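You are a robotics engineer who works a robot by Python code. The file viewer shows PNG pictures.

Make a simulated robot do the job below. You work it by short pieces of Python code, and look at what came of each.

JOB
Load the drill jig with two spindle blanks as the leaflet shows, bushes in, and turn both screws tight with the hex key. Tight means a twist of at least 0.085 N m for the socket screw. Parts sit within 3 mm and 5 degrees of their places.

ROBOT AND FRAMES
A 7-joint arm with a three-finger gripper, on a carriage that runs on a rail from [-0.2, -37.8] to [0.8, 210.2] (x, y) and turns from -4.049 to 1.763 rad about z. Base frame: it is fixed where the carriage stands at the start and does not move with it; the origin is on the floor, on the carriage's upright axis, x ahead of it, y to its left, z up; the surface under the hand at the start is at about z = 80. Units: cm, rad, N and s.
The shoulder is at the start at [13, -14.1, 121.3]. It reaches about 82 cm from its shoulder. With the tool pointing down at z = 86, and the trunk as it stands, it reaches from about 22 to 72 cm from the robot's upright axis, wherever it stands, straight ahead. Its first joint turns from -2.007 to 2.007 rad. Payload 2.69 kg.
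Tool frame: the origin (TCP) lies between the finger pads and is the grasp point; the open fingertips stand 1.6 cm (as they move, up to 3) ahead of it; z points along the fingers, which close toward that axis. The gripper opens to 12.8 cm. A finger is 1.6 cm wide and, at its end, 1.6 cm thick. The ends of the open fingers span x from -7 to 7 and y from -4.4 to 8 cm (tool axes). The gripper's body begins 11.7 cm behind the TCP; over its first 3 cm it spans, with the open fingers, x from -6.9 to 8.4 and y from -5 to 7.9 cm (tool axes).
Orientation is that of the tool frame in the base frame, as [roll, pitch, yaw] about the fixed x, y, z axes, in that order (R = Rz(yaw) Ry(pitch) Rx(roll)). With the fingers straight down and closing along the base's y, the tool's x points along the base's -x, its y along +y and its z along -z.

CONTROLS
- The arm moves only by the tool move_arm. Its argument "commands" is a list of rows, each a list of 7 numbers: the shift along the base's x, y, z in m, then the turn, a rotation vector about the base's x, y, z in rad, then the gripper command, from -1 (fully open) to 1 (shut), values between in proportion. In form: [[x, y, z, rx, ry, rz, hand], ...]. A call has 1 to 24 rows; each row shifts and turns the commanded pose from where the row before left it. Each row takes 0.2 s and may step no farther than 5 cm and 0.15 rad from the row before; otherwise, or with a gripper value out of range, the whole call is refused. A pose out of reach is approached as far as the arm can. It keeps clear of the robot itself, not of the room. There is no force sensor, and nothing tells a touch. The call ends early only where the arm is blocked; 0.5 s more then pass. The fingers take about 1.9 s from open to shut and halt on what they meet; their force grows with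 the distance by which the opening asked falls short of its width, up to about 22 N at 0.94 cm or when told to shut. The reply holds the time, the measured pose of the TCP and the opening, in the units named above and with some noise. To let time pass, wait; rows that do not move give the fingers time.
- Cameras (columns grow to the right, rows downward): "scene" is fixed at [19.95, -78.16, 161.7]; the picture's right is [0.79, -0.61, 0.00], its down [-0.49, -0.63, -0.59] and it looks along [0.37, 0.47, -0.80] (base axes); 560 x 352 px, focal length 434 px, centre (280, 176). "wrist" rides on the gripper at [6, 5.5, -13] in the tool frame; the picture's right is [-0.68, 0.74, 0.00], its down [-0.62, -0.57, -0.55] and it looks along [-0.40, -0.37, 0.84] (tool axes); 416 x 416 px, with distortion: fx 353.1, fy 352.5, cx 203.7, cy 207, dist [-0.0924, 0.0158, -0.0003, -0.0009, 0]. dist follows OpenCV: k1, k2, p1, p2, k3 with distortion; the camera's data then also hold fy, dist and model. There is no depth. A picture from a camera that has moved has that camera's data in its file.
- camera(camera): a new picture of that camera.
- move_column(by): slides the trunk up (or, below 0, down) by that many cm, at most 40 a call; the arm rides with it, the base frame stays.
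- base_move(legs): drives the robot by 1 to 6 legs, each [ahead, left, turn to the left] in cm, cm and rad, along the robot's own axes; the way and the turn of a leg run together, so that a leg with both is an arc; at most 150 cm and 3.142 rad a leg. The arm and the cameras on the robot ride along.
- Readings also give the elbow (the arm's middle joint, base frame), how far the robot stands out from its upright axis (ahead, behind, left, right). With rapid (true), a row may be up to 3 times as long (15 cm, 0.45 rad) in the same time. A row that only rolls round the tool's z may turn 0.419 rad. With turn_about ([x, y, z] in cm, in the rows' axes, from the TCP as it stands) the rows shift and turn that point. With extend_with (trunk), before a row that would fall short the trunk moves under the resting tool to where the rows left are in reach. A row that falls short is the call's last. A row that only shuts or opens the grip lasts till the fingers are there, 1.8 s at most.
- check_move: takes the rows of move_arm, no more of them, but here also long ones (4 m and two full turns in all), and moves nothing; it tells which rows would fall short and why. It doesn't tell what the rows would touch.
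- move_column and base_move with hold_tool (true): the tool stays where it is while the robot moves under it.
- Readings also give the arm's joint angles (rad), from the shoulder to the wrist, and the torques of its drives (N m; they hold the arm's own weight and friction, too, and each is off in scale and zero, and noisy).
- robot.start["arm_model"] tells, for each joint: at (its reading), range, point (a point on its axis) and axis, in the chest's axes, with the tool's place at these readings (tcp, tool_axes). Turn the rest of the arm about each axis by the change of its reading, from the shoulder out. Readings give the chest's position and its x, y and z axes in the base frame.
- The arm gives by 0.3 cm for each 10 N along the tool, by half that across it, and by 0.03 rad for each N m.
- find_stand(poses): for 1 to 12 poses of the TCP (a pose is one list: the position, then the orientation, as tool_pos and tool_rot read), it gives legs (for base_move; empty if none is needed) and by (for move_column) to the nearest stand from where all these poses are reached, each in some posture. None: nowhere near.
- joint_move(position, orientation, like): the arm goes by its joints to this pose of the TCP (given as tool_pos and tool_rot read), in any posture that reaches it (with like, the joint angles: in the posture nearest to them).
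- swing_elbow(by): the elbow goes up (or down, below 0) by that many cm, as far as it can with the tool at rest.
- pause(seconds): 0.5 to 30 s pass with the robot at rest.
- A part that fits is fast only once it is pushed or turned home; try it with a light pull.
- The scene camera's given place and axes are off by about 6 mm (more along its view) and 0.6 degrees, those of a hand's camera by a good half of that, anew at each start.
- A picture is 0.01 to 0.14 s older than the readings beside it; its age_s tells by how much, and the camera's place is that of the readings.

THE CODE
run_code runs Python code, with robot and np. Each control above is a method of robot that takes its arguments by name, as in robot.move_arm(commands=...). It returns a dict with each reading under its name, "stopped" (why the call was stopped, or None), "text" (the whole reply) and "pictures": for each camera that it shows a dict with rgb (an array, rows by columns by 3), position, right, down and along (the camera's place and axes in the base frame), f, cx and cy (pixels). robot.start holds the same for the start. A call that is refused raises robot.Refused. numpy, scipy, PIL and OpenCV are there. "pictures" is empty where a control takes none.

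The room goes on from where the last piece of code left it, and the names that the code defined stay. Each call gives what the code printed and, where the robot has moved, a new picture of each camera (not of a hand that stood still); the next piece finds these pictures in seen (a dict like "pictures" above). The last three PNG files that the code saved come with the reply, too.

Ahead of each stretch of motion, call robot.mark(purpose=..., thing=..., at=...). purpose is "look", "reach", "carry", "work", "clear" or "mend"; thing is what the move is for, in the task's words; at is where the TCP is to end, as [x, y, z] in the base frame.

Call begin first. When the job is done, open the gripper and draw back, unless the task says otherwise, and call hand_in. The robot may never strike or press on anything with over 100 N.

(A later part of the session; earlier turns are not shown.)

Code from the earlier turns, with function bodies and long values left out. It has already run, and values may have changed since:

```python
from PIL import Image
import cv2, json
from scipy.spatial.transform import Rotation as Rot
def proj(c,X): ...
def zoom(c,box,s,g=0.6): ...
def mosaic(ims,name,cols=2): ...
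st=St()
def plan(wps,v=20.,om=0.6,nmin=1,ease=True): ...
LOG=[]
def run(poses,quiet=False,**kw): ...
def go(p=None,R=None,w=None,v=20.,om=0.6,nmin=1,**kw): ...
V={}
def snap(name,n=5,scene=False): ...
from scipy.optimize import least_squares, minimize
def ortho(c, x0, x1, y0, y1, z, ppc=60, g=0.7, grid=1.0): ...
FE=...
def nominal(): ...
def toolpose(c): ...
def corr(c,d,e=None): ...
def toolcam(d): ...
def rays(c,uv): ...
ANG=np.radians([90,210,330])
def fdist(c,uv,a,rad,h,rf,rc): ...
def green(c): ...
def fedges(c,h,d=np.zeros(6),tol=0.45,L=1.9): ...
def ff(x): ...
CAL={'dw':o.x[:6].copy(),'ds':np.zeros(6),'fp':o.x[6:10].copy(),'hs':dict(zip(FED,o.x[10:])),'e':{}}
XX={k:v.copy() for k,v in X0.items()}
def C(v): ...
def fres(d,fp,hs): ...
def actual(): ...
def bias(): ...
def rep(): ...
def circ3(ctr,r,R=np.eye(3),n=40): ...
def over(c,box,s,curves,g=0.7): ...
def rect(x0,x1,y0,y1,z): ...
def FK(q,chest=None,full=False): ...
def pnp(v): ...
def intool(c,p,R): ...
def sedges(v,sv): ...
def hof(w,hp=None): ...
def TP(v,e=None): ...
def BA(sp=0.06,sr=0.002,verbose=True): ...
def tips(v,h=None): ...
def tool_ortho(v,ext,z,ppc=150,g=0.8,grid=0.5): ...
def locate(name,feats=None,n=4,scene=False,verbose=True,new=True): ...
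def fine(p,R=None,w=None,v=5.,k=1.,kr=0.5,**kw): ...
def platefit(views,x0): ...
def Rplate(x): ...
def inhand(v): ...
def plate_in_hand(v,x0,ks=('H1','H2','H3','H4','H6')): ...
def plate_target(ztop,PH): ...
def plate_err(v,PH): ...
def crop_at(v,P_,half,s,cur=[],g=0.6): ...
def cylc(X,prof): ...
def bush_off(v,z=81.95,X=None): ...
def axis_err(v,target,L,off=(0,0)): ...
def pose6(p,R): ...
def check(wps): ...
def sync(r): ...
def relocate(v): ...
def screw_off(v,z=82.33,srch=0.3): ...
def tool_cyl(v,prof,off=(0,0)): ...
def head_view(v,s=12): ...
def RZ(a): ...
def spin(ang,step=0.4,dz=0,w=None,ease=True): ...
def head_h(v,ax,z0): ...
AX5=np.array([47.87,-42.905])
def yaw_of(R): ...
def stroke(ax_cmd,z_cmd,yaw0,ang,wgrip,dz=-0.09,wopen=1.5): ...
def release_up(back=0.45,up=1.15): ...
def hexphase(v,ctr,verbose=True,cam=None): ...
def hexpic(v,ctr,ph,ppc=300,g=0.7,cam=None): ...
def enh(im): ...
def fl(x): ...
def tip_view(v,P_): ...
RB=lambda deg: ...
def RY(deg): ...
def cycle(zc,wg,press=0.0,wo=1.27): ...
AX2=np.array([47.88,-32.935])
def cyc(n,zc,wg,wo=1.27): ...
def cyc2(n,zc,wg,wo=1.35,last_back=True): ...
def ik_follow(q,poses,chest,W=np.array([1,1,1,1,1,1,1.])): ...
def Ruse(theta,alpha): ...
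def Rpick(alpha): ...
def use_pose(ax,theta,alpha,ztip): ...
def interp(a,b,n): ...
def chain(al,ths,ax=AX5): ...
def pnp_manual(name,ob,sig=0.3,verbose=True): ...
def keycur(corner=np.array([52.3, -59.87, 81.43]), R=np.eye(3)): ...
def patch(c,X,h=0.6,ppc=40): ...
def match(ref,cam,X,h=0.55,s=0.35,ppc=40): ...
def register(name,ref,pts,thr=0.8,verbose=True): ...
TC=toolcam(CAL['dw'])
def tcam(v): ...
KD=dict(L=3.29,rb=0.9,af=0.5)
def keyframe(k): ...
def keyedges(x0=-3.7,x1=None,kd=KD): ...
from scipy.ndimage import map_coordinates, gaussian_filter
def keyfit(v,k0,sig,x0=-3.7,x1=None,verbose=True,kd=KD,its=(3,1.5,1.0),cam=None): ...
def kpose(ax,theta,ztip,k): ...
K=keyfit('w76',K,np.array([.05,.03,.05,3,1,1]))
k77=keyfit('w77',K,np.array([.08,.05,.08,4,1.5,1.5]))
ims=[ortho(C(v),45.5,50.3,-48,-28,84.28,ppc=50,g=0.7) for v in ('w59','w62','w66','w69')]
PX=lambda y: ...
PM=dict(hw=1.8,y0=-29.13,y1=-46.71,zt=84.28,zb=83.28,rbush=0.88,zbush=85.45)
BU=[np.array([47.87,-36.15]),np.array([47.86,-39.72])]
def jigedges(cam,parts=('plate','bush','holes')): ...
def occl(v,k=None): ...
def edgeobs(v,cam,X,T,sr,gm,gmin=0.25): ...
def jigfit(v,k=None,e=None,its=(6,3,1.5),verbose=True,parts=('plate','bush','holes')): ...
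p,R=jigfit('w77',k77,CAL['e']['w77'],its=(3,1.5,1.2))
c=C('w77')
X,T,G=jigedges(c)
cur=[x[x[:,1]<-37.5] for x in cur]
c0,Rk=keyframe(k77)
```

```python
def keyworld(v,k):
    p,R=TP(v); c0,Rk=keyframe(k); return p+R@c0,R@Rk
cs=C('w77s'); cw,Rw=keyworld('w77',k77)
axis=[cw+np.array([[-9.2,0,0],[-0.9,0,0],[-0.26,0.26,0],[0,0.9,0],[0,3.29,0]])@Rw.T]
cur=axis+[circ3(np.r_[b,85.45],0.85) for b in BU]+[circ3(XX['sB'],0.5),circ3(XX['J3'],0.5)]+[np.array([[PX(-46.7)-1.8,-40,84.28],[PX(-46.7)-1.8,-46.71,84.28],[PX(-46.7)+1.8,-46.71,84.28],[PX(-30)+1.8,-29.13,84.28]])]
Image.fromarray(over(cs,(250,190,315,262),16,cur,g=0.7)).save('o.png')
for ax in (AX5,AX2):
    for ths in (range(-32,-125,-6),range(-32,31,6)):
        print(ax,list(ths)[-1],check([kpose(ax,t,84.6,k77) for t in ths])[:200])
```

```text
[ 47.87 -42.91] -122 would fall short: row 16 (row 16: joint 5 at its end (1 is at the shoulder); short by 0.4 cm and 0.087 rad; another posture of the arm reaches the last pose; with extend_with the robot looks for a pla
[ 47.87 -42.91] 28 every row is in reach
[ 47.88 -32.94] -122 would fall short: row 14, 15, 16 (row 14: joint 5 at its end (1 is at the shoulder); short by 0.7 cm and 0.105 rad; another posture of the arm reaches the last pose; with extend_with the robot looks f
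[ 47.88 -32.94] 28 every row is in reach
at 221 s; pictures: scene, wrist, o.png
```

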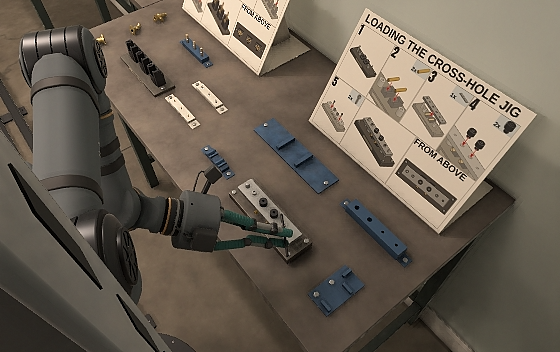

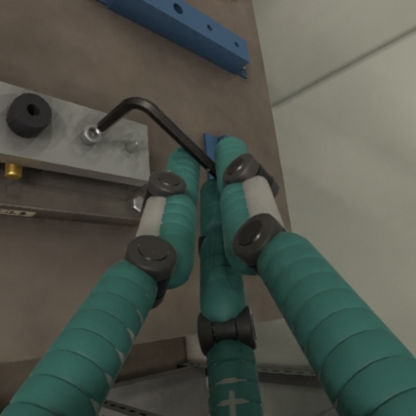

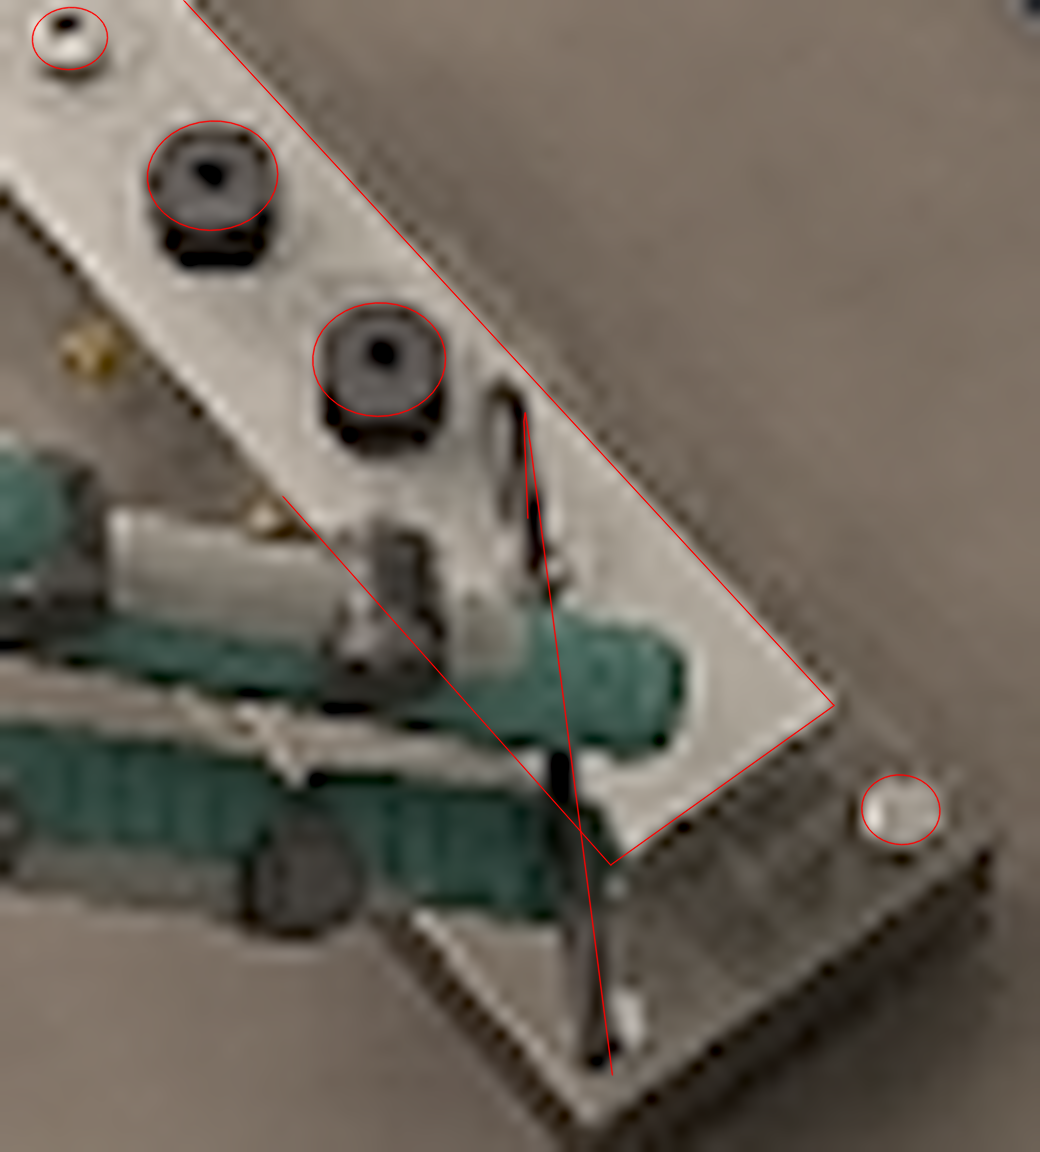

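```python
def fingers(p,R,w,h=None):
    h=hof(w) if h is None else h; out=[]
    for a in ANG:
        cc=np.array([(w/2+.8)*np.cos(a),(w/2+.8)*np.sin(a),0])
        out+= [circ3(p+R@(cc+[0,0,h]),.78,R),circ3(p+R@(cc+[0,0,h-2]),.8,R)]
    return out
p,R=TP('w77')
A=over(cs,(255,205,300,262),18,fingers(p,R,1.15)+axis,g=0.7); B=zoom(V['w77s'],(255,205,300,262),18,0.7)
mosaic([A,B],'m.png',2)
g=V['w77s']['f32'].mean(2); np.set_printoptions(linewidth=200)
for y in list(range(211,229))+list(range(236,259,2)): print(y,g[y,277:292].round(0).astype(int))
print(proj(cs,axis[0]).round(2))
```

```text
211 [ 27 131 120 141  89  81  90  75  62  62  64  70  69  68  72]
212 [ 37 113  94 141 155 113  81  84  57  60  63  69  71  72  72]
213 [ 34 104 101 120  85 156 100  85  81  52  67  68  69  74  72]
214 [  5 103 101  51  11  55 148  62  77  75  52  69  64  73  72]
215 [  4  93  94  47  50   2 153 141  70  71  63  71  66  68  74]
216 [ 19 100  90  54  95   3 122 142 152  79  68  61  61  68  66]
217 [ 70  77  78  59  90   4 123 134 143 158  50  72  61  64  72]
218 [ 80  80  87  65  83   5 101 138 132 147 147  46  70  71  71]
219 [ 92  92 101  78  65  36  84 142 131 137 151 149  47  69  66]
220 [104 109 101  97  43  47  45 134 126 136 138 138 143  50  67]
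221 [103 116 112 112  33  59   1 143 122 125 127 136 143 123  50]
222 [120 128 109 126  58  65   1 161 130 133 126 135 132 146 121]
223 [132 136 119 114 123  92   1 127 114 132 114 123 133 140 148]
224 [ 83 130 129 118 151  88   2  48 126 145 122 122 131 143 140]
225 [ 94 143 137 131 115  79   6 129  93 144 106 121 131 141 137]
226 [ 57 150 137 146  98  83  50  25  64 126 118 129 131 135 140]
227 [ 55 111  70 107 104  52  50  19 138 122 116 138 136 133 138]
228 [ 29  89  79  83  93  91  63  83  73  94 128 126 150 143 142]
236 [84 70 34 26 11  2 21 28 41 24 15 24 28 23 10]
238 [ 55  77  71  85  71  65  96   0   0 118 140 144 146 148 143]
240 [ 19  25  25  24  21  10  17   9   5  11  52 140 134 131 144]
242 [ 21  30  27  23  24  16  18   1  12  20  14  67 174  94  14]
244 [31 32 30 33 34 26  9 19 12 26 13 35 34 33 28]
246 [19 17 16 15 30 21 15 18 30 22 21 36 41 40 39]
248 [126  80  80  91  86  87  92  97  22  52  28  60  52  49  50]
250 [ 24  85 102  77  80  78  79  86  55  45  17  55  47  49  47]
252 [ 21  27  19 108  73  78  80  83  62  47  13 111 124  60  54]
254 [ 56  46  22  29  21 116  78  77 101  33  28  57 148  77  65]
256 [ 61  58  61  42  27  25  63 108  79  26   0  68  55  75  72]
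258 [60 60 58 57 65 33 28 17 94 89 80 80 65  5 15]
[[288.28 257.2 ]
 [283.17 217.95]
 [282.83 215.79]
 [282.75 216.33]
 [282.99 222.41]]
at 221 s; pictures: m.png
```

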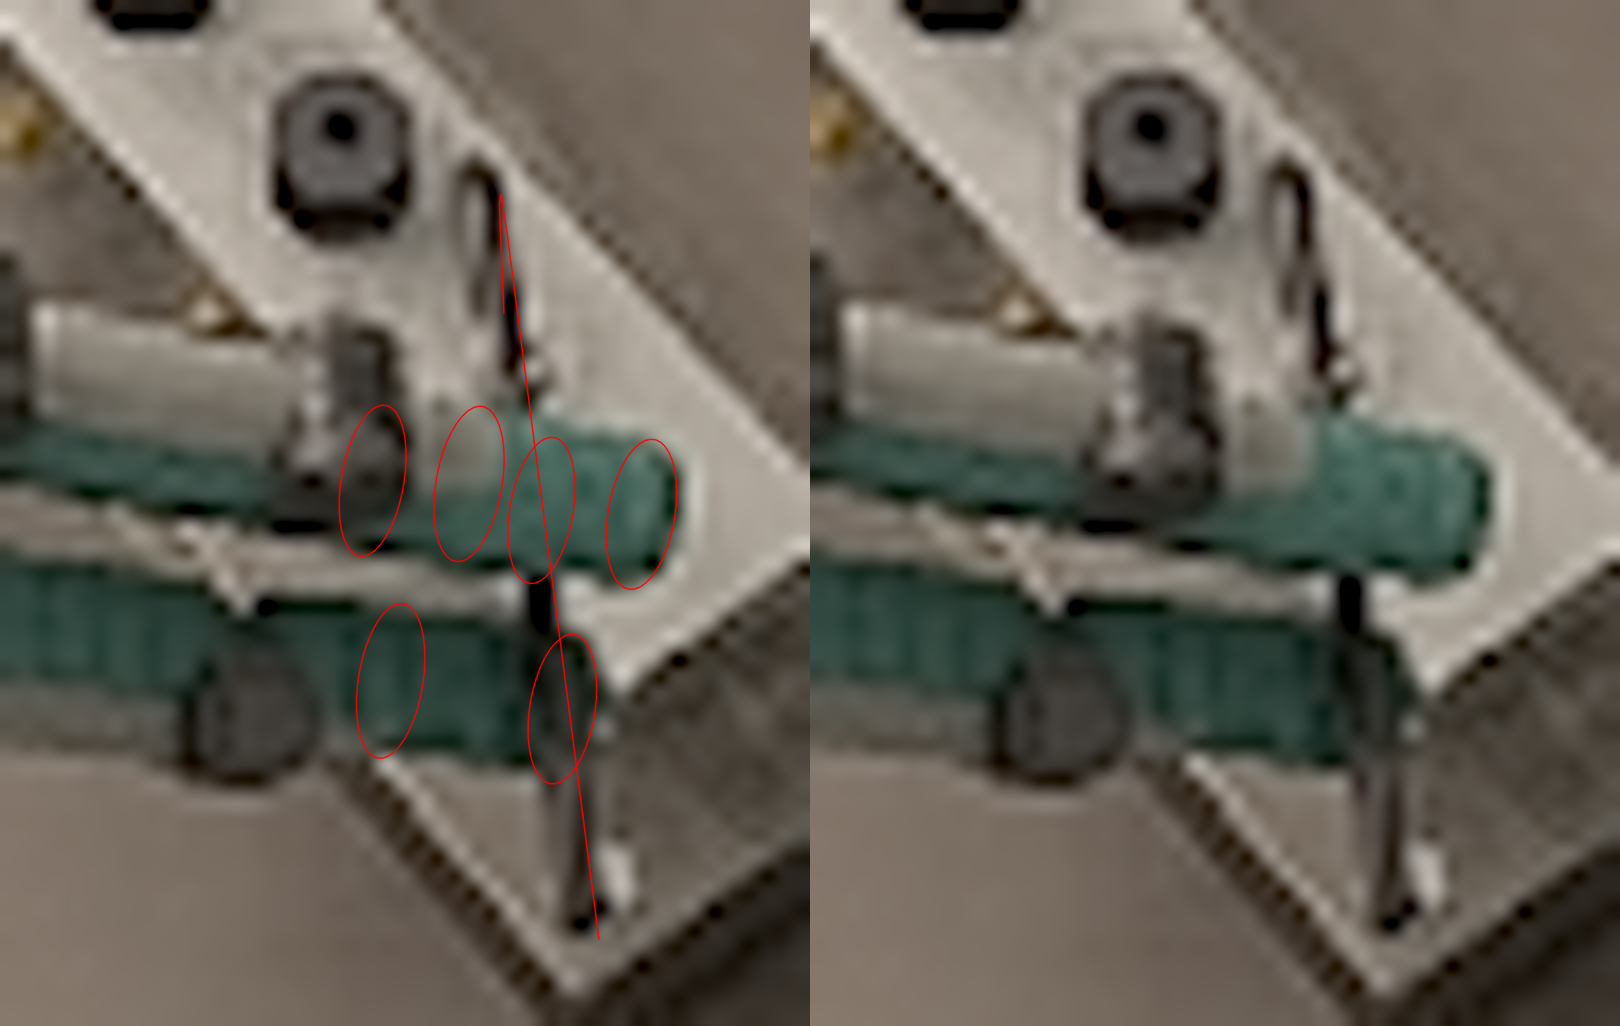

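```python
def keyfit2(v,k0,sig,extra=None,x0=-3.7,x1=None,verbose=True,kd=KD,its=(2,1.2,1.0),free=None):
    cam=tcam(v); k=np.array(k0,float); P,T,N1,N2=keyedges(x0,x1,kd); gm=occl(v); 
    for sr in its:
        c0,R=keyframe(k); X=c0+P@R.T; d=cam['position']-X; d/=np.linalg.norm(d,axis=1)[:,None]
        a,b=(N1@R.T*d).sum(1),(N2@R.T*d).sum(1)
        ok=((a*b<0)&(np.maximum(a,b)>0.35))|((a>0.35)&(b>0.35)&(sr<1.6)); ii=np.where(ok)[0]
        idx,ob,nn,wt=edgeobs(v,cam,X[ii],T[ii]@R.T,sr,gm,0.35); idx=ii[idx]
        def f(kk):
            c0,R=keyframe(kk); return np.r_[((proj(cam,c0+P[idx]@R.T)-ob)*nn).sum(1)*wt/0.6,(kk-k0)/sig,[] if extra is None else extra(kk)]
        o=least_squares(f,k,loss='soft_l1',f_scale=1.0); k=o.x
    c0,R=keyframe(k); res=o.fun[:len(idx)]*0.6/wt
    if verbose: print(v,'k',k.round(3).tolist(),'tip',(c0+R[:,1]*kd['L']).round(3).tolist(),'n',len(idx),'rms %.2f'%np.sqrt(np.mean(res**2)),None if extra is None else extra(k).round(1))
    return k
def ex77(k):
    cw,Rw=keyworld('w77',k); a=proj(cs,cw+np.array([[0,0,0],[-9.2,0,0],[0,3.29,0]])@Rw.T)
    lx=lambda y:a[0,0]+(y-a[0,1])*(a[1,0]-a[0,0])/(a[1,1]-a[0,1]); sx=lambda y:a[0,0]+(y-a[0,1])*(a[2,0]-a[0,0])/(a[2,1]-a[0,1])
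    return np.array([lx(y)-x for y,x in ((216.5,281.85),(219.5,282.2),(223.5,282.8),(238.5,284.95),(254.5,286.9))]+[sx(217.5)-281.4,sx(221.5)-282.15])/0.2
kk=keyfit2('w77',np.array([4.9,0.38,1.87,30,0,0]),np.array([.2,.1,.3,2,1.5,1.5]),ex77)
cw,Rw=keyworld('w77',kk); print('tip',cw+Rw[:,1]*3.29,'dir',Rw[:,1].round(3).tolist(),'long',Rw[:,0].round(3).tolist())
for v in ('w74','w76'): keyfit2(v,np.array([4.9,0.38,1.87,30 if v=='w76' else 10.2,0,0]),np.array([.2,.2,.4,.5 if v=='w74' else 3,.5,.5]))
Image.fromarray(over(tcam('w77'),(70,85,220,185),8,keycur(*keyframe(kk))[:4],g=0.55)).save('o2.png')
```

```text
w77 k [4.891, 0.373, 1.871, 28.833, -1.449, -1.328] tip [4.968, -2.509, 3.457] n 76 rms 0.34 [ 0.1  0.4 -0.  -0.9 -0.1  1.9 -0.3]
tip [ 47.62 -42.81  86.08] dir [0.036, -0.016, -0.999] long [0.527, 0.85, 0.006]
w74 k [4.878, 0.434, 2.038, 10.237, 0.562, -0.095] tip [4.884, -2.803, 2.623] n 90 rms 0.32 None
w76 k [4.9, 0.428, 1.705, 27.449, -0.796, -0.687] tip [4.94, -2.491, 3.221] n 73 rms 0.24 None
at 221 s; pictures: o2.png
```

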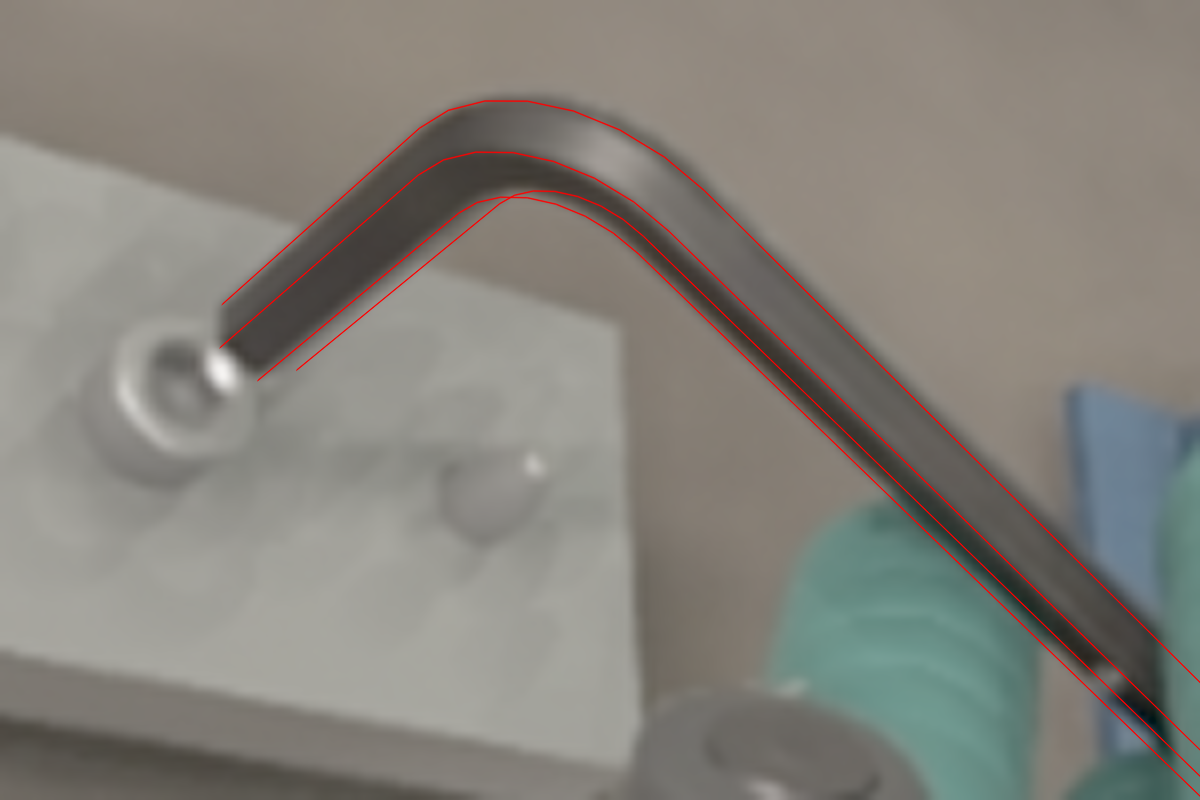

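```python
K=kk.copy(); PM['rbush']=0.86
snap('w77b',16); p,R=jigfit('w77b',K,CAL['e']['w77'],its=(3,1.5,1.2))
head_h('w77b',AX5,84.93)
ph,ctr,_=hexphase('w77b',np.r_[AX5,84.93])
ims=[hexpic('w77b',np.r_[AX5,84.93],ph),hexpic('w77b',np.r_[AX5,84.65],ph)]
for v in ('w58',): 
    ph2,ctr2,_=hexphase(v,np.r_[AX5,84.93]); ims+= [hexpic(v,np.r_[AX5,84.93],ph2)]
mosaic(ims,'m.png',3)
```

```text
w77b at [ 43.29 -45.82  89.95] e [-0.136, 0.18, -0.264, 0.004, -0.002, 0.0] {'BH2': (11, 0.02, 0.09), 'BH3': (12, 0.06, 0.09), 'BH4': (12, 0.13, 0.11), 'bush1': (16, -0.13, 0.27), 'x+1': (19, -0.02, 0.13), 'x-1': (23, 0.03, 0.14), 'y1': (11, 0.08, 0.09)}
w77b head top (z, side) by socket/rim [(np.float64(84.794), 0.012), (np.float64(84.847), -0.014)] 3.8 2.9
w77b centre [47.8, -42.837, 84.93] r 0.292 amp6 0.0059 corner at 45.9 deg; resid 0.0077
w58 centre [47.878, -42.877, 84.93] r 0.301 amp6 0.0029 corner at 43.9 deg; resid 0.0064
at 221 s; pictures: m.png
```

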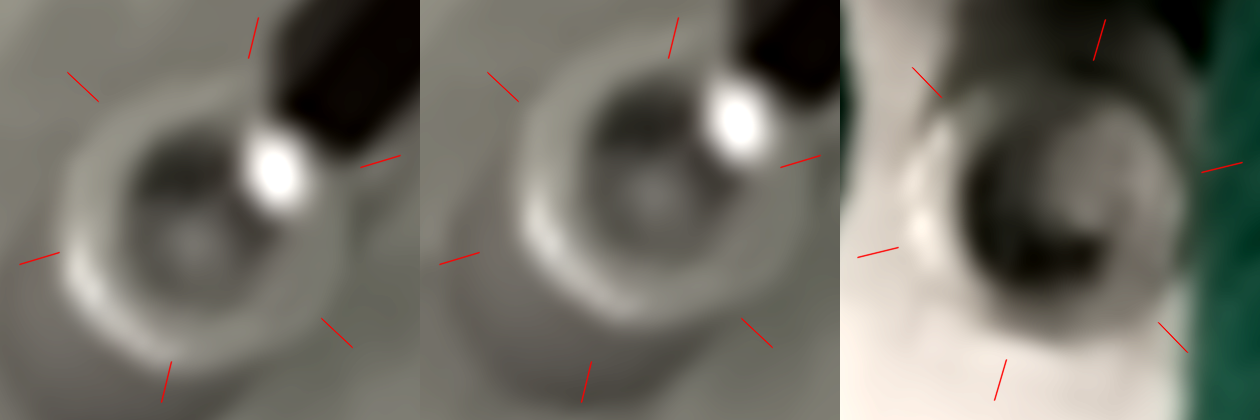

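```python
def keyinfo(v,k):
    cw,Rw=keyworld(v,k); tip=cw+Rw[:,1]*KD['L']; th=np.degrees(np.arctan2(Rw[1,0],Rw[0,0]))-90
    return tip,(th+180)%360-180,Rw
def meas(name,ax,n=5,scene=False,x1=None,sig=(.03,.03,.04,1.5,1.0,1.0),verbose=True,e=None):
    prev=[v for v in CAL['e']][-1]
    snap(name,n,scene); c=V[name]
    # first guess: the command plus the last bias
    p,R=toolpose(c); Rg=st.B@st.R; pg=st.p+st.b; Q=Rg@R.T; o=c['position']
    e0=np.r_[pg-o-Q@(p-o),Rot.from_matrix(Q).as_rotvec()]
    p,R=jigfit(name,K,e0 if e is None else e,its=(6,3,1.5,1.2),verbose=verbose)
    st.b=p-st.p; st.B=R@st.R.T; st.ap,st.aR=p,R
    k=keyfit2(name,K,np.array(sig),x1=x1,verbose=verbose,its=(3,1.5,1.0)); tip,th,Rw=keyinfo(name,k); V[name]['k']=k
    t=np.radians(th); d=tip[:2]-ax
    if verbose: print('  tip',tip.round(3).tolist(),'fwd %.3f side %.3f'%(d@[np.cos(t),np.sin(t)],d@[-np.sin(t),np.cos(t)]),'theta %.1f'%th,'dir',Rw[:2,1].round(3).tolist(),'bias',st.b.round(2).tolist(),Rot.from_matrix(st.B).as_rotvec().round(3).tolist())
    return k,tip,th
def aim(ax,theta,ztip,k=None):
    p,R=kpose(ax,theta,ztip,K if k is None else k); return p-st.b,st.B.T@R
def tippic(v,ax,zh,half=26,s=14,g=0.7,k=None):
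    c=C(v); k=V[v]['k'] if k is None else k; cw,Rw=keyworld(v,k)
    hexb=np.array([cw+Rw@[0.289*np.cos(a),KD['L'],0.289*np.sin(a)] for a in np.radians(np.arange(0,361,60))])
    return [crop_at(v,np.r_[ax,zh+0.3],half,s,cur,g) for cur in ([],[(circ3(np.r_[ax,zh],0.3),(0,255,0)),(circ3(np.r_[ax,zh],0.5),(0,255,0)),(circ3(np.r_[ax,84.28],0.5),(0,255,255)),hexb])]
p,R=TP('w77b'); st.b=p-st.p; st.B=R@st.R.T
AXA=np.array([47.855,-42.895]); ZH=84.87
robot.mark(purpose='work',thing='hex key in the far screw',at=[float(x) for x in kpose(AXA,-43,84.6,K)[0].round(1)])
p1,R1=aim(AXA,-43,85.25)
r=go(p1,R1,0.0,v=3,om=0.35)
k,tip,th=meas('w78',AXA,scene=True)
mosaic(tippic('w78',AXA,ZH),'m.png',2)
```

```text
t 222.4 pos [43.14, -45.27, 89.25] cmd [ 43.33 -45.07  89.28] rot err [-0.003, 0.008, 0.002] w 1.11 stop None
  q [0.81, -1.962, 1.288, 2.238, 2.03, -1.14, 2.278] tq [0.68, -0.1, -10.92, 2.95, 0.53, -1.12, 0.06]
w78 at [ 43.18 -44.99  89.14] e [-0.178, 0.28, -0.28, 0.002, -0.003, -0.001] {'bush1': (16, -0.09, 0.26), 'x+1': (18, 0.06, 0.17), 'x-1': (23, -0.02, 0.11), 'y1': (7, -0.04, 0.05)}
w78 k [4.887, 0.372, 1.88, 29.193, -1.147, -1.35] tip [4.964, -2.5, 3.484] n 76 rms 0.36 None
  tip [47.914, -42.87, 85.132] fwd 0.025 side 0.059 theta -43.7 dir [0.003, -0.012] bias [-0.15, 0.08, -0.13] [0.001, 0.007, 0.003]
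at 222 s; pictures: scene, wrist, m.png
```

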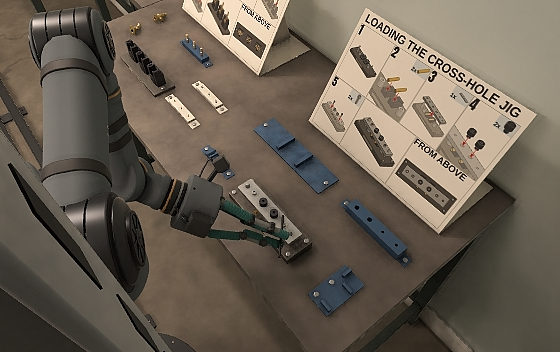

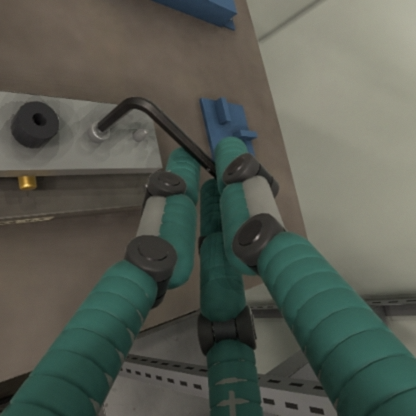

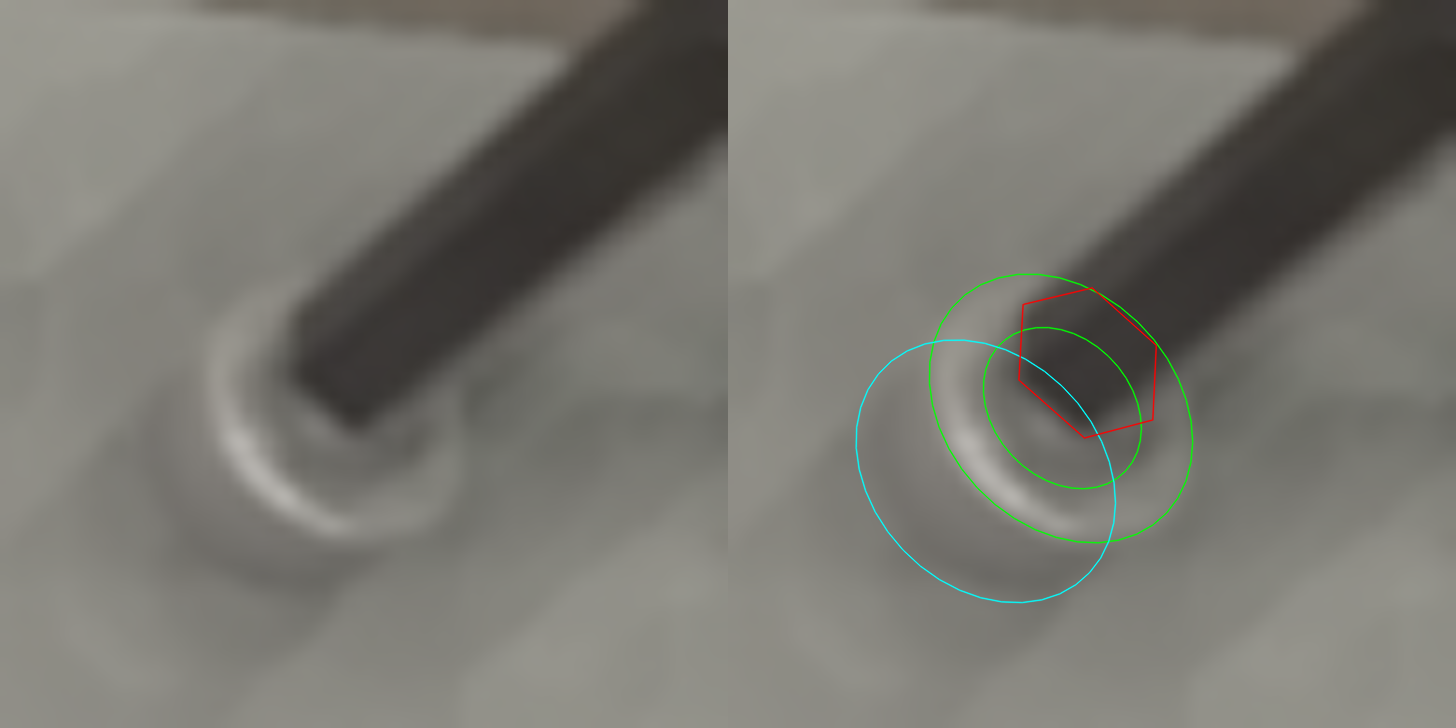

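```python
K=0.5*(K+k)
d=np.r_[(AXA-tip[:2])*0.8,84.72-tip[2]]
r=run([(st.p+d*[1,1,0.3],st.R,0.0),(st.p+d,st.R,0.0)])
k,tip,th=meas('w79',AXA,scene=True,x1=2.8)
mosaic(tippic('w79',AXA,ZH),'m.png',2)
```

```text
t 223.3 pos [43.05, -45.2, 88.84] cmd [ 43.28 -45.09  88.86] rot err [0.0, 0.003, 0.006] w 1.11 stop None
  q [0.81, -1.967, 1.3, 2.231, 2.026, -1.138, 2.288] tq [0.22, -0.63, -10.22, 2.11, 0.62, -1.05, -0.02]
w79 at [ 43.09 -45.03  88.84] e [-0.054, 0.269, -0.268, 0.002, -0.002, -0.003] {'bush1': (16, -0.12, 0.2), 'x+1': (18, 0.01, 0.16), 'x-1': (23, 0.0, 0.07), 'y1': (6, 0.07, 0.07)}
w79 k [4.883, 0.385, 1.883, 34.482, -1.196, -0.802] tip [4.929, -2.327, 3.745] n 55 rms 0.33 None
  tip [48.022, -43.142, 84.871] fwd 0.291 side -0.064 theta -43.5 dir [0.063, -0.083] bias [-0.2, 0.06, -0.02] [0.002, 0.005, 0.004]
at 223 s; pictures: scene, wrist, m.png
```

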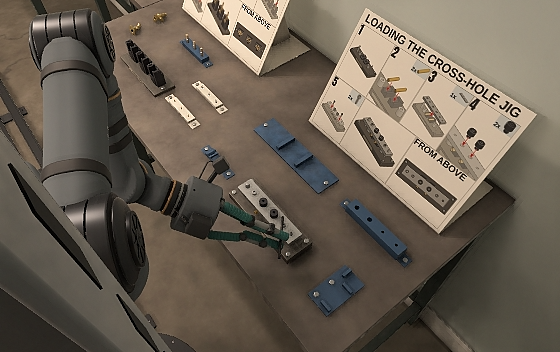

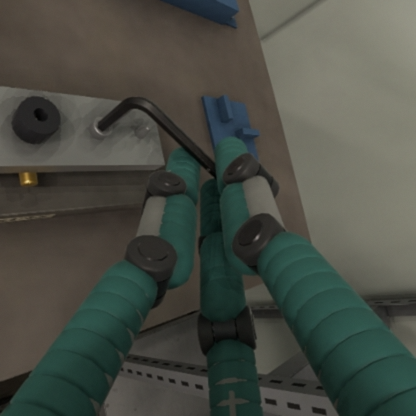

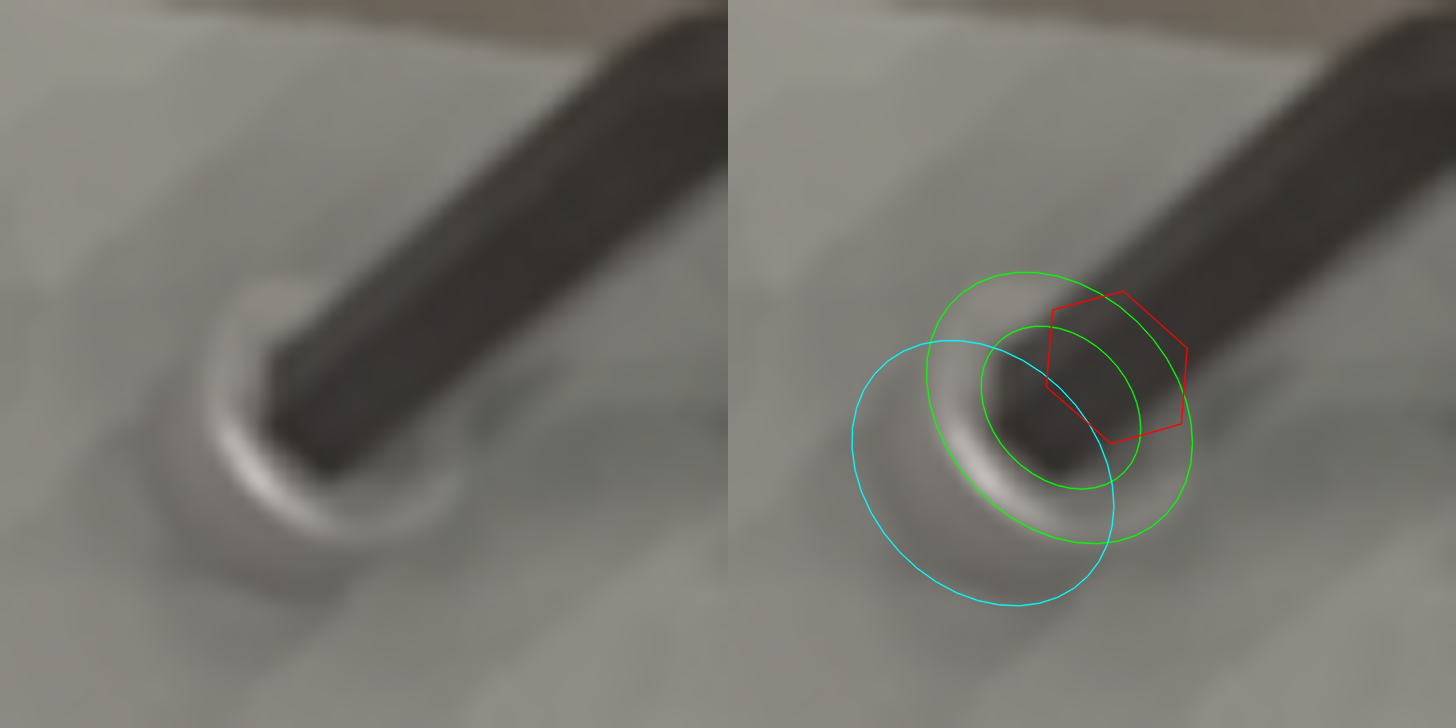

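```python
k=keyfit2('w79',K,np.array((.03,.03,.04,1.5,1.0,1.0)),its=(2,1.5,1.0)); V['w79']['k']=k; print(keyinfo('w79',k)[:2], keyinfo('w79',K)[:2])
a=zoom(V['w78'],(80,90,150,150),9,0.6); b=zoom(V['w79'],(80,90,150,150),9,0.6)
mosaic(tippic('w79',AXA,ZH,20,16,0.5,k=k)+[a,b],'m.png',2)
```

```text
w79 k [4.888, 0.381, 1.89, 29.017, -1.031, -1.426] tip [4.97, -2.496, 3.485] n 75 rms 0.37 None
(array([ 47.83, -42.9 ,  84.85]), np.float64(-43.72697643376429)) (array([ 47.82, -42.89,  84.85]), np.float64(-43.46102427714101))
at 223 s; pictures: m.png
```

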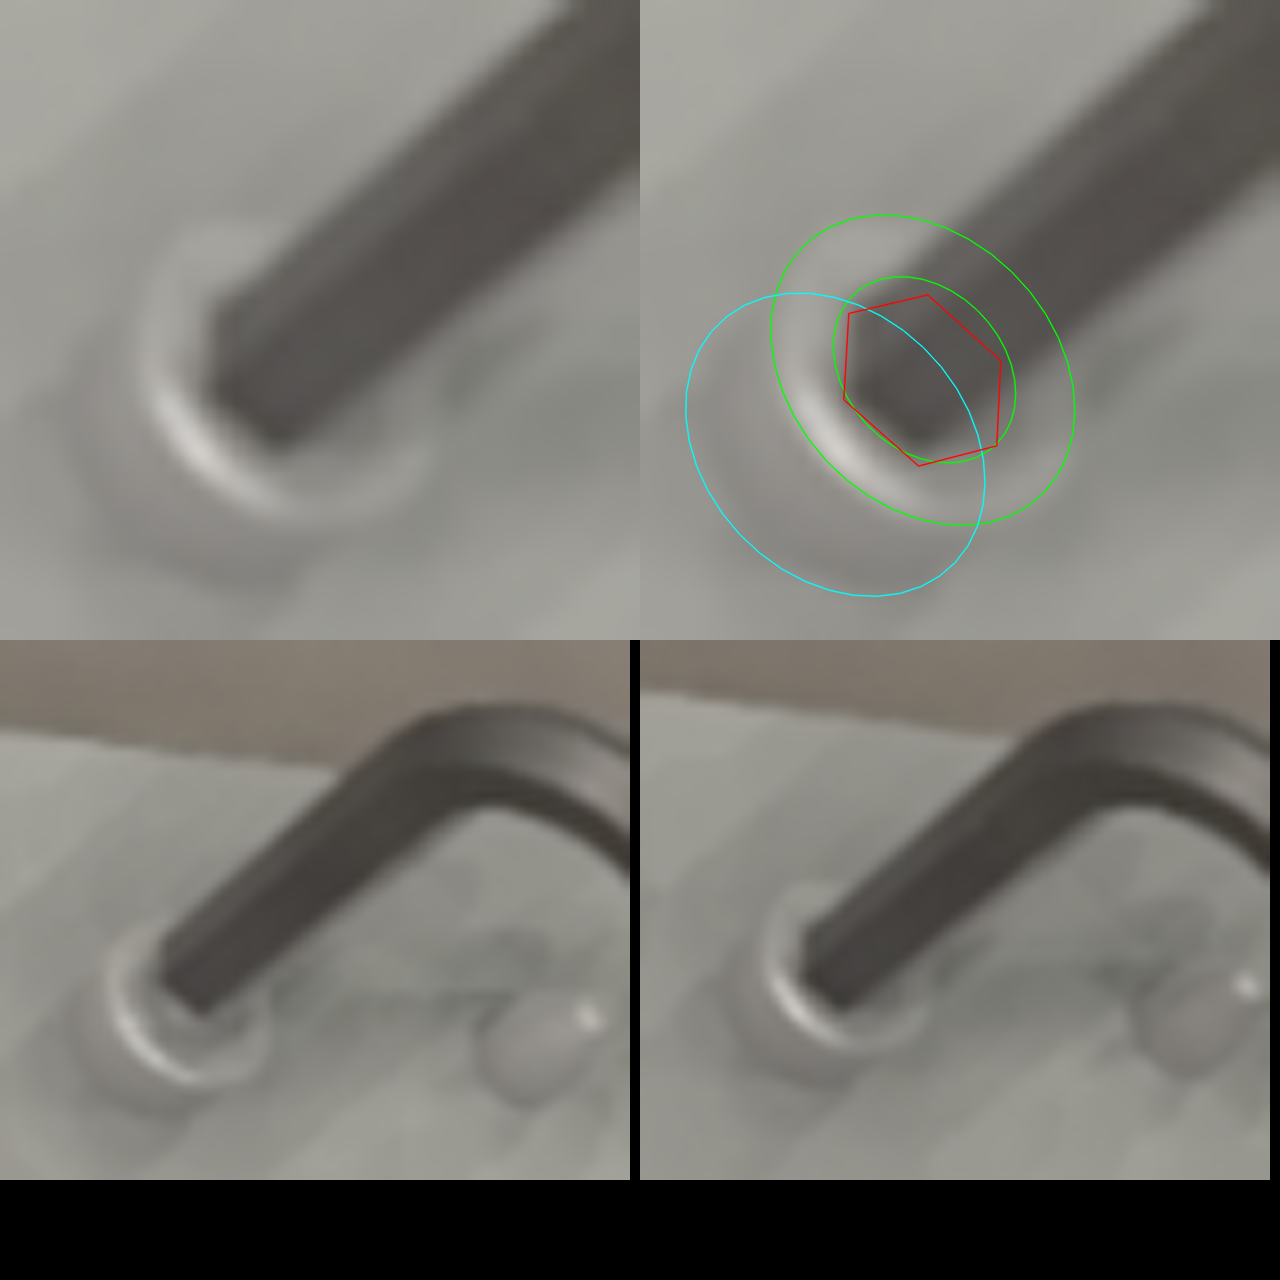

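```python
def about(ax,dth,dz=0,dxy=(0,0),p=None,R=None):
    """commanded pose turned about the screw's axis (the bias taken into account)"""
    p=st.p if p is None else p; R=st.R if R is None else R
    Q=RZ(np.radians(dth)); o=np.r_[ax,0]-st.b*[1,1,0]
    return o+Q@(p-o)+np.r_[dxy,dz],Q@R,0.0
r=run([about(AXA,-1.2,-0.12,(0.01,0)),about(AXA,-2.5,-0.22,(0.01,0))])
k,tip,th=meas('w80',AXA,scene=True)
mosaic(tippic('w80',AXA,ZH,20,16,0.5),'m.png',2)
```

```text
t 223.9 pos [43.05, -45.15, 88.87] cmd [ 43.2  -44.88  88.64] rot err [-0.006, -0.0, -0.003] w 1.2 stop None
  q [0.77, -1.927, 1.307, 2.194, 2.098, -1.133, 2.244] tq [0.27, -1.2, -10.45, 1.55, -0.42, -0.54, -0.15]
w80 at [ 42.92 -44.85  88.71] e [-0.27, 0.136, -0.334, 0.001, -0.004, -0.001] {'bush1': (16, -0.22, 0.22), 'x+1': (18, 0.06, 0.18), 'x-1': (25, 0.02, 0.1), 'y1': (6, 0.01, 0.08)}
w80 k [4.887, 0.4, 1.896, 28.469, -1.727, -2.265] tip [5.017, -2.491, 3.461] n 75 rms 0.36 None
  tip [47.83, -42.934, 84.758] fwd 0.011 side -0.045 theta -45.9 dir [0.016, 0.003] bias [-0.28, 0.03, 0.07] [-0.004, -0.004, -0.003]
at 224 s; pictures: scene, wrist, m.png
```

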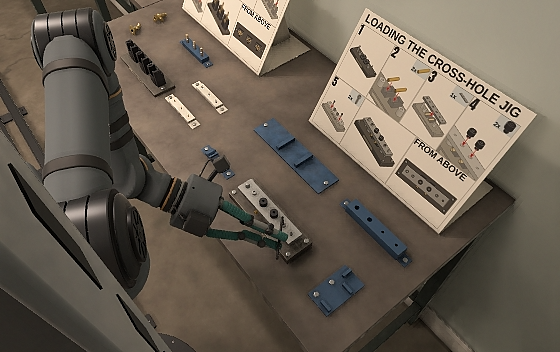

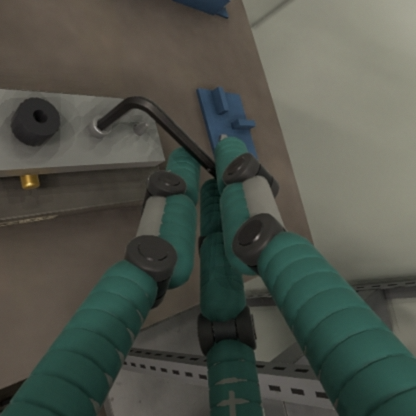

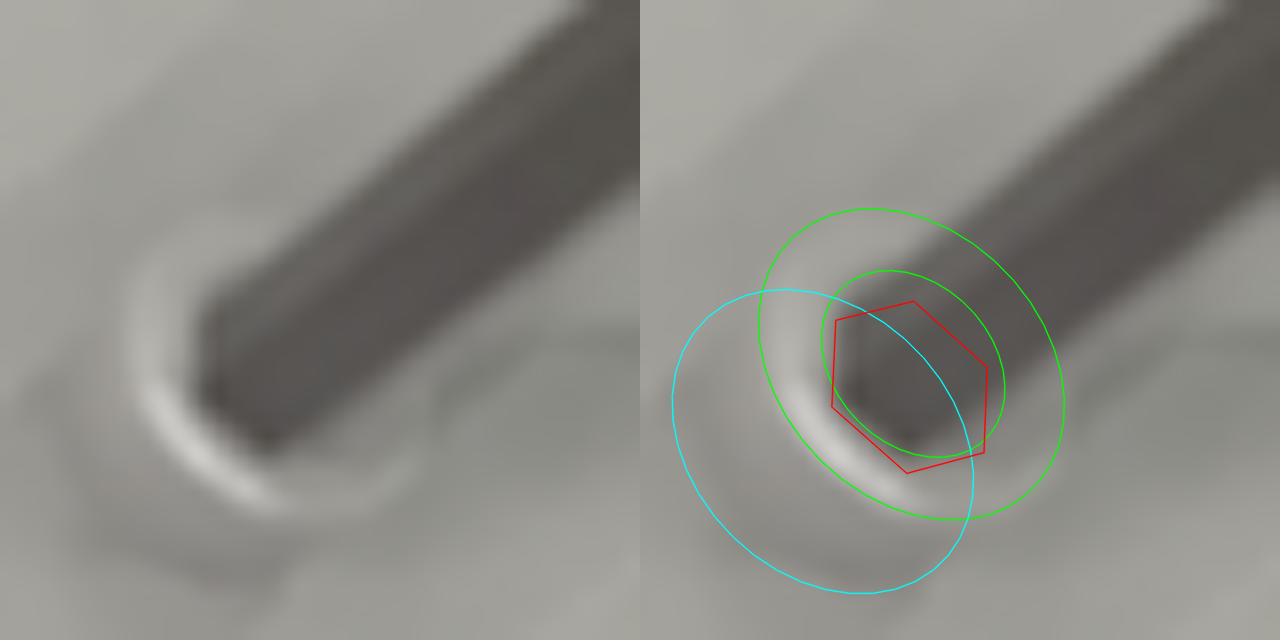

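```python
NV=[80]
def thcmd():
    Rw=st.R@keyframe(K)[1]; return (np.degrees(np.arctan2(Rw[1,0],Rw[0,0]))-90+180)%360-180
def look(ax,n=3,scene=False):
    NV[0]+=1; name='w%d'%NV[0]
    k,tip,th=meas(name,ax,n=n,scene=scene,verbose=False); t=np.radians(th); d=tip[:2]-ax; Rw=keyinfo(name,k)[2]
    tc=st.p+st.R@(keyframe(K)[0]+keyframe(K)[1][:,1]*KD['L'])
    u=np.array([np.cos(t),np.sin(t)]); s=np.array([-np.sin(t),np.cos(t)])
    print('%s th cmd %.1f key %.1f | tip z %.2f fwd %.2f side %.2f | cmd-tip f %.2f s %.2f z %.2f | lean f %.3f s %.3f | dk'%(name,thcmd(),th,tip[2],d@u,d@s,(tc-tip)[:2]@u,(tc-tip)[:2]@s,(tc-tip)[2],Rw[:2,1]@u,Rw[:2,1]@s),(k-K).round(2).tolist(),'tq',st.last['joint torques'][4:],'w',st.last['grip_width'])
    return name,k,tip,th
for i in range(3):
    r=run([about(AXA,-6)],quiet=True); name,k,tip,th=look(AXA)
    if tip[2]<84.68 or abs(k[4]-K[4])>1.5: break
mosaic(tippic(name,AXA,ZH,20,16,0.5),'m.png',2)
```

```text
w81 th cmd -52.2 key -50.8 | tip z 84.66 fwd 0.06 side 0.07 | cmd-tip f 0.12 s 0.04 z 0.01 | lean f 0.020 s 0.028 | dk [-0.02, 0.01, 0.01, 0.64, -1.33, -1.68] tq [-0.26, -0.45, -0.21] w 1.2
at 224 s; pictures: scene, wrist, m.png
```

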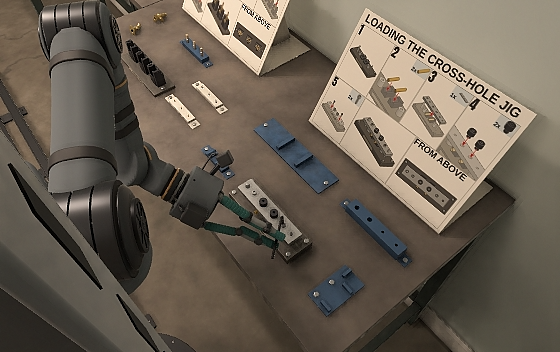

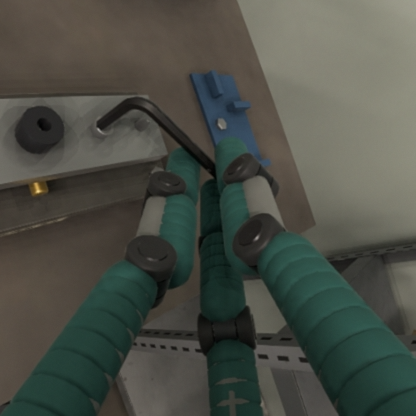

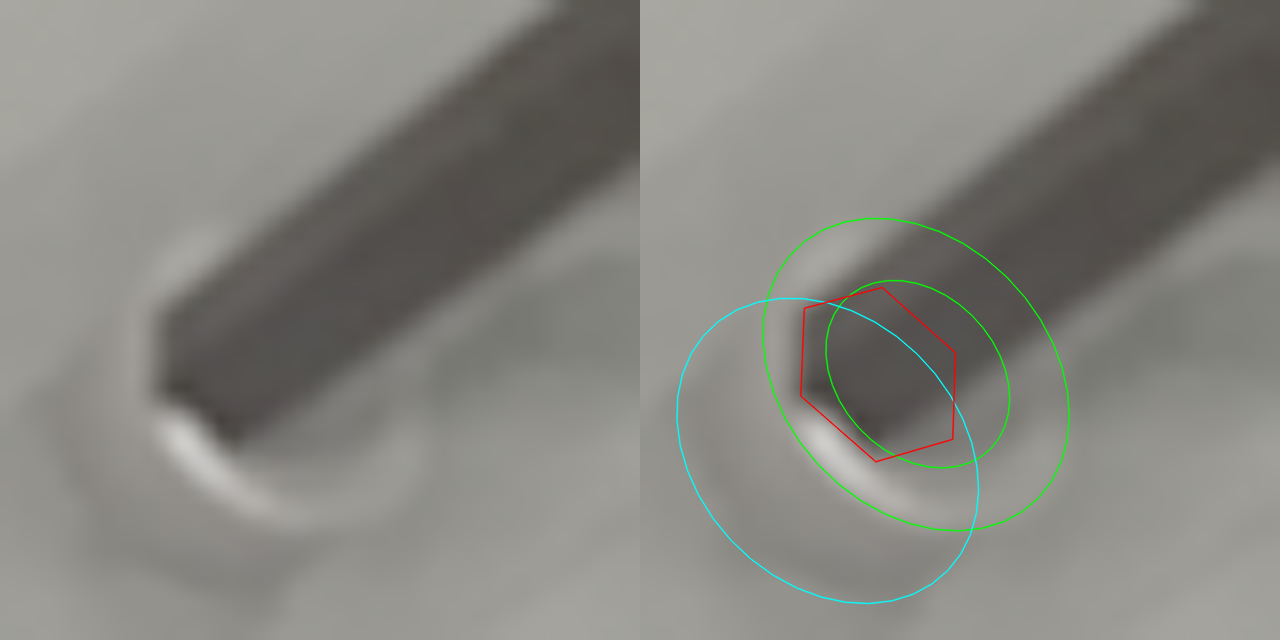

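```python
def headortho(v,ax,z,h=0.8,ppc=280,circ=True,lo=2,hi=99):
    im=ortho(C(v),ax[0]-h,ax[0]+h,ax[1]-h,ax[1]+h,z,ppc,0.7,0).astype(float); a,b=np.percentile(im,30),np.percentile(im,hi); im=((im-a)/(b-a)*215+40).clip(0,255).astype(np.uint8)
    if circ:
        for r_ in (0.3,0.5):
            for a in range(0,360,20): cv2.ellipse(im,(int(h*ppc*16),int(h*ppc*16)),(int(r_*ppc*16),int(r_*ppc*16)),0,a,a+7,(255,0,0),1,cv2.LINE_AA,4)
    return im
mosaic([headortho(v,AXA,ZH) for v in ('w77b','w78','w79','w80','w81','w58')],'m.png',3)
```

```text
at 224 s; pictures: m.png
```

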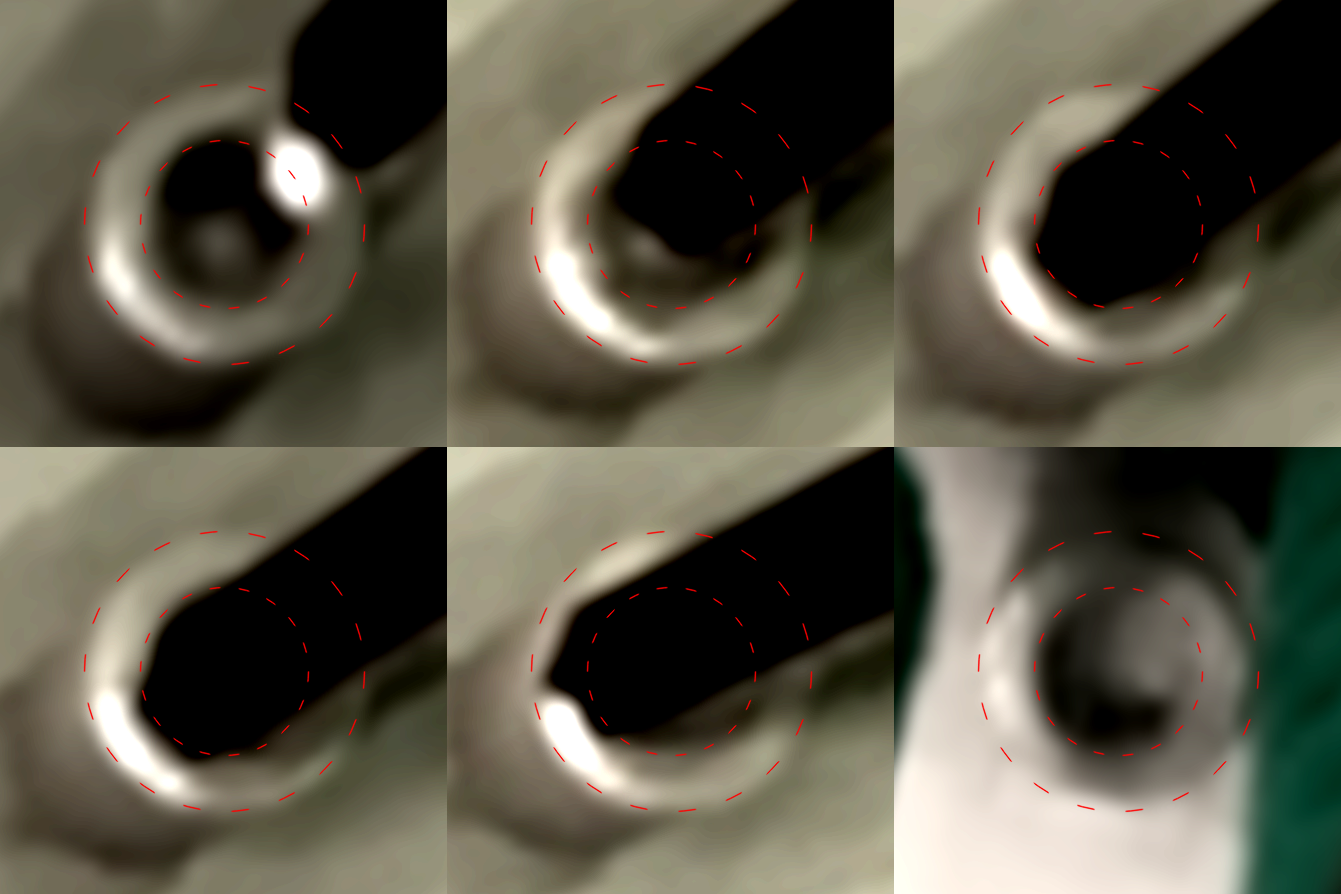

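```python
robot.mark(purpose='mend',thing='hex key in the far screw',at=[float(x) for x in kpose(AXA,-38,86.0,K)[0].round(1)])
st.b=np.array([-0.17,0.05,-0.05]); st.B=Rot.from_rotvec([0.002,0.006,0.004]).as_matrix()
p1,R1=aim(AXA,-38,86.05)
r=run([(st.p+[0,0,0.45],st.R,0.0)]+[(a+[0,0,0.45*(1-t)],b,0.0) for (a,b,_),t in zip(plan([(p1,R1,0.0)],v=5,om=0.4,nmin=3),(0.3,0.75,1,1,1))],quiet=True)
name,k,tip,th=look(AXA,n=20,scene=True); print(name,st.b,Rot.from_matrix(st.B).as_rotvec().round(4).tolist())
mosaic([headortho(v,AXA,ZH,h=0.7,ppc=450,hi=97,circ=False) for v in ('w77b',name)],'m.png',2)
ph=hexphase(name,np.r_[AXA,ZH])[0]
```

```text
w82 th cmd -38.2 key -36.5 | tip z 85.95 fwd 0.05 side 0.14 | cmd-tip f 0.16 s -0.08 z 0.17 | lean f 0.015 s 0.020 | dk [-0.03, -0.05, -0.01, 0.93, -1.57, -1.33] tq [0.8, -1.03, 0.01] w 1.18
w82 [-0.08  0.13 -0.09] [0.0006, 0.0086, 0.0017]
w82 centre [47.825, -42.862, 84.87] r 0.300 amp6 0.0063 corner at 45.8 deg; resid 0.0119
at 226 s; pictures: scene, wrist, m.png
```

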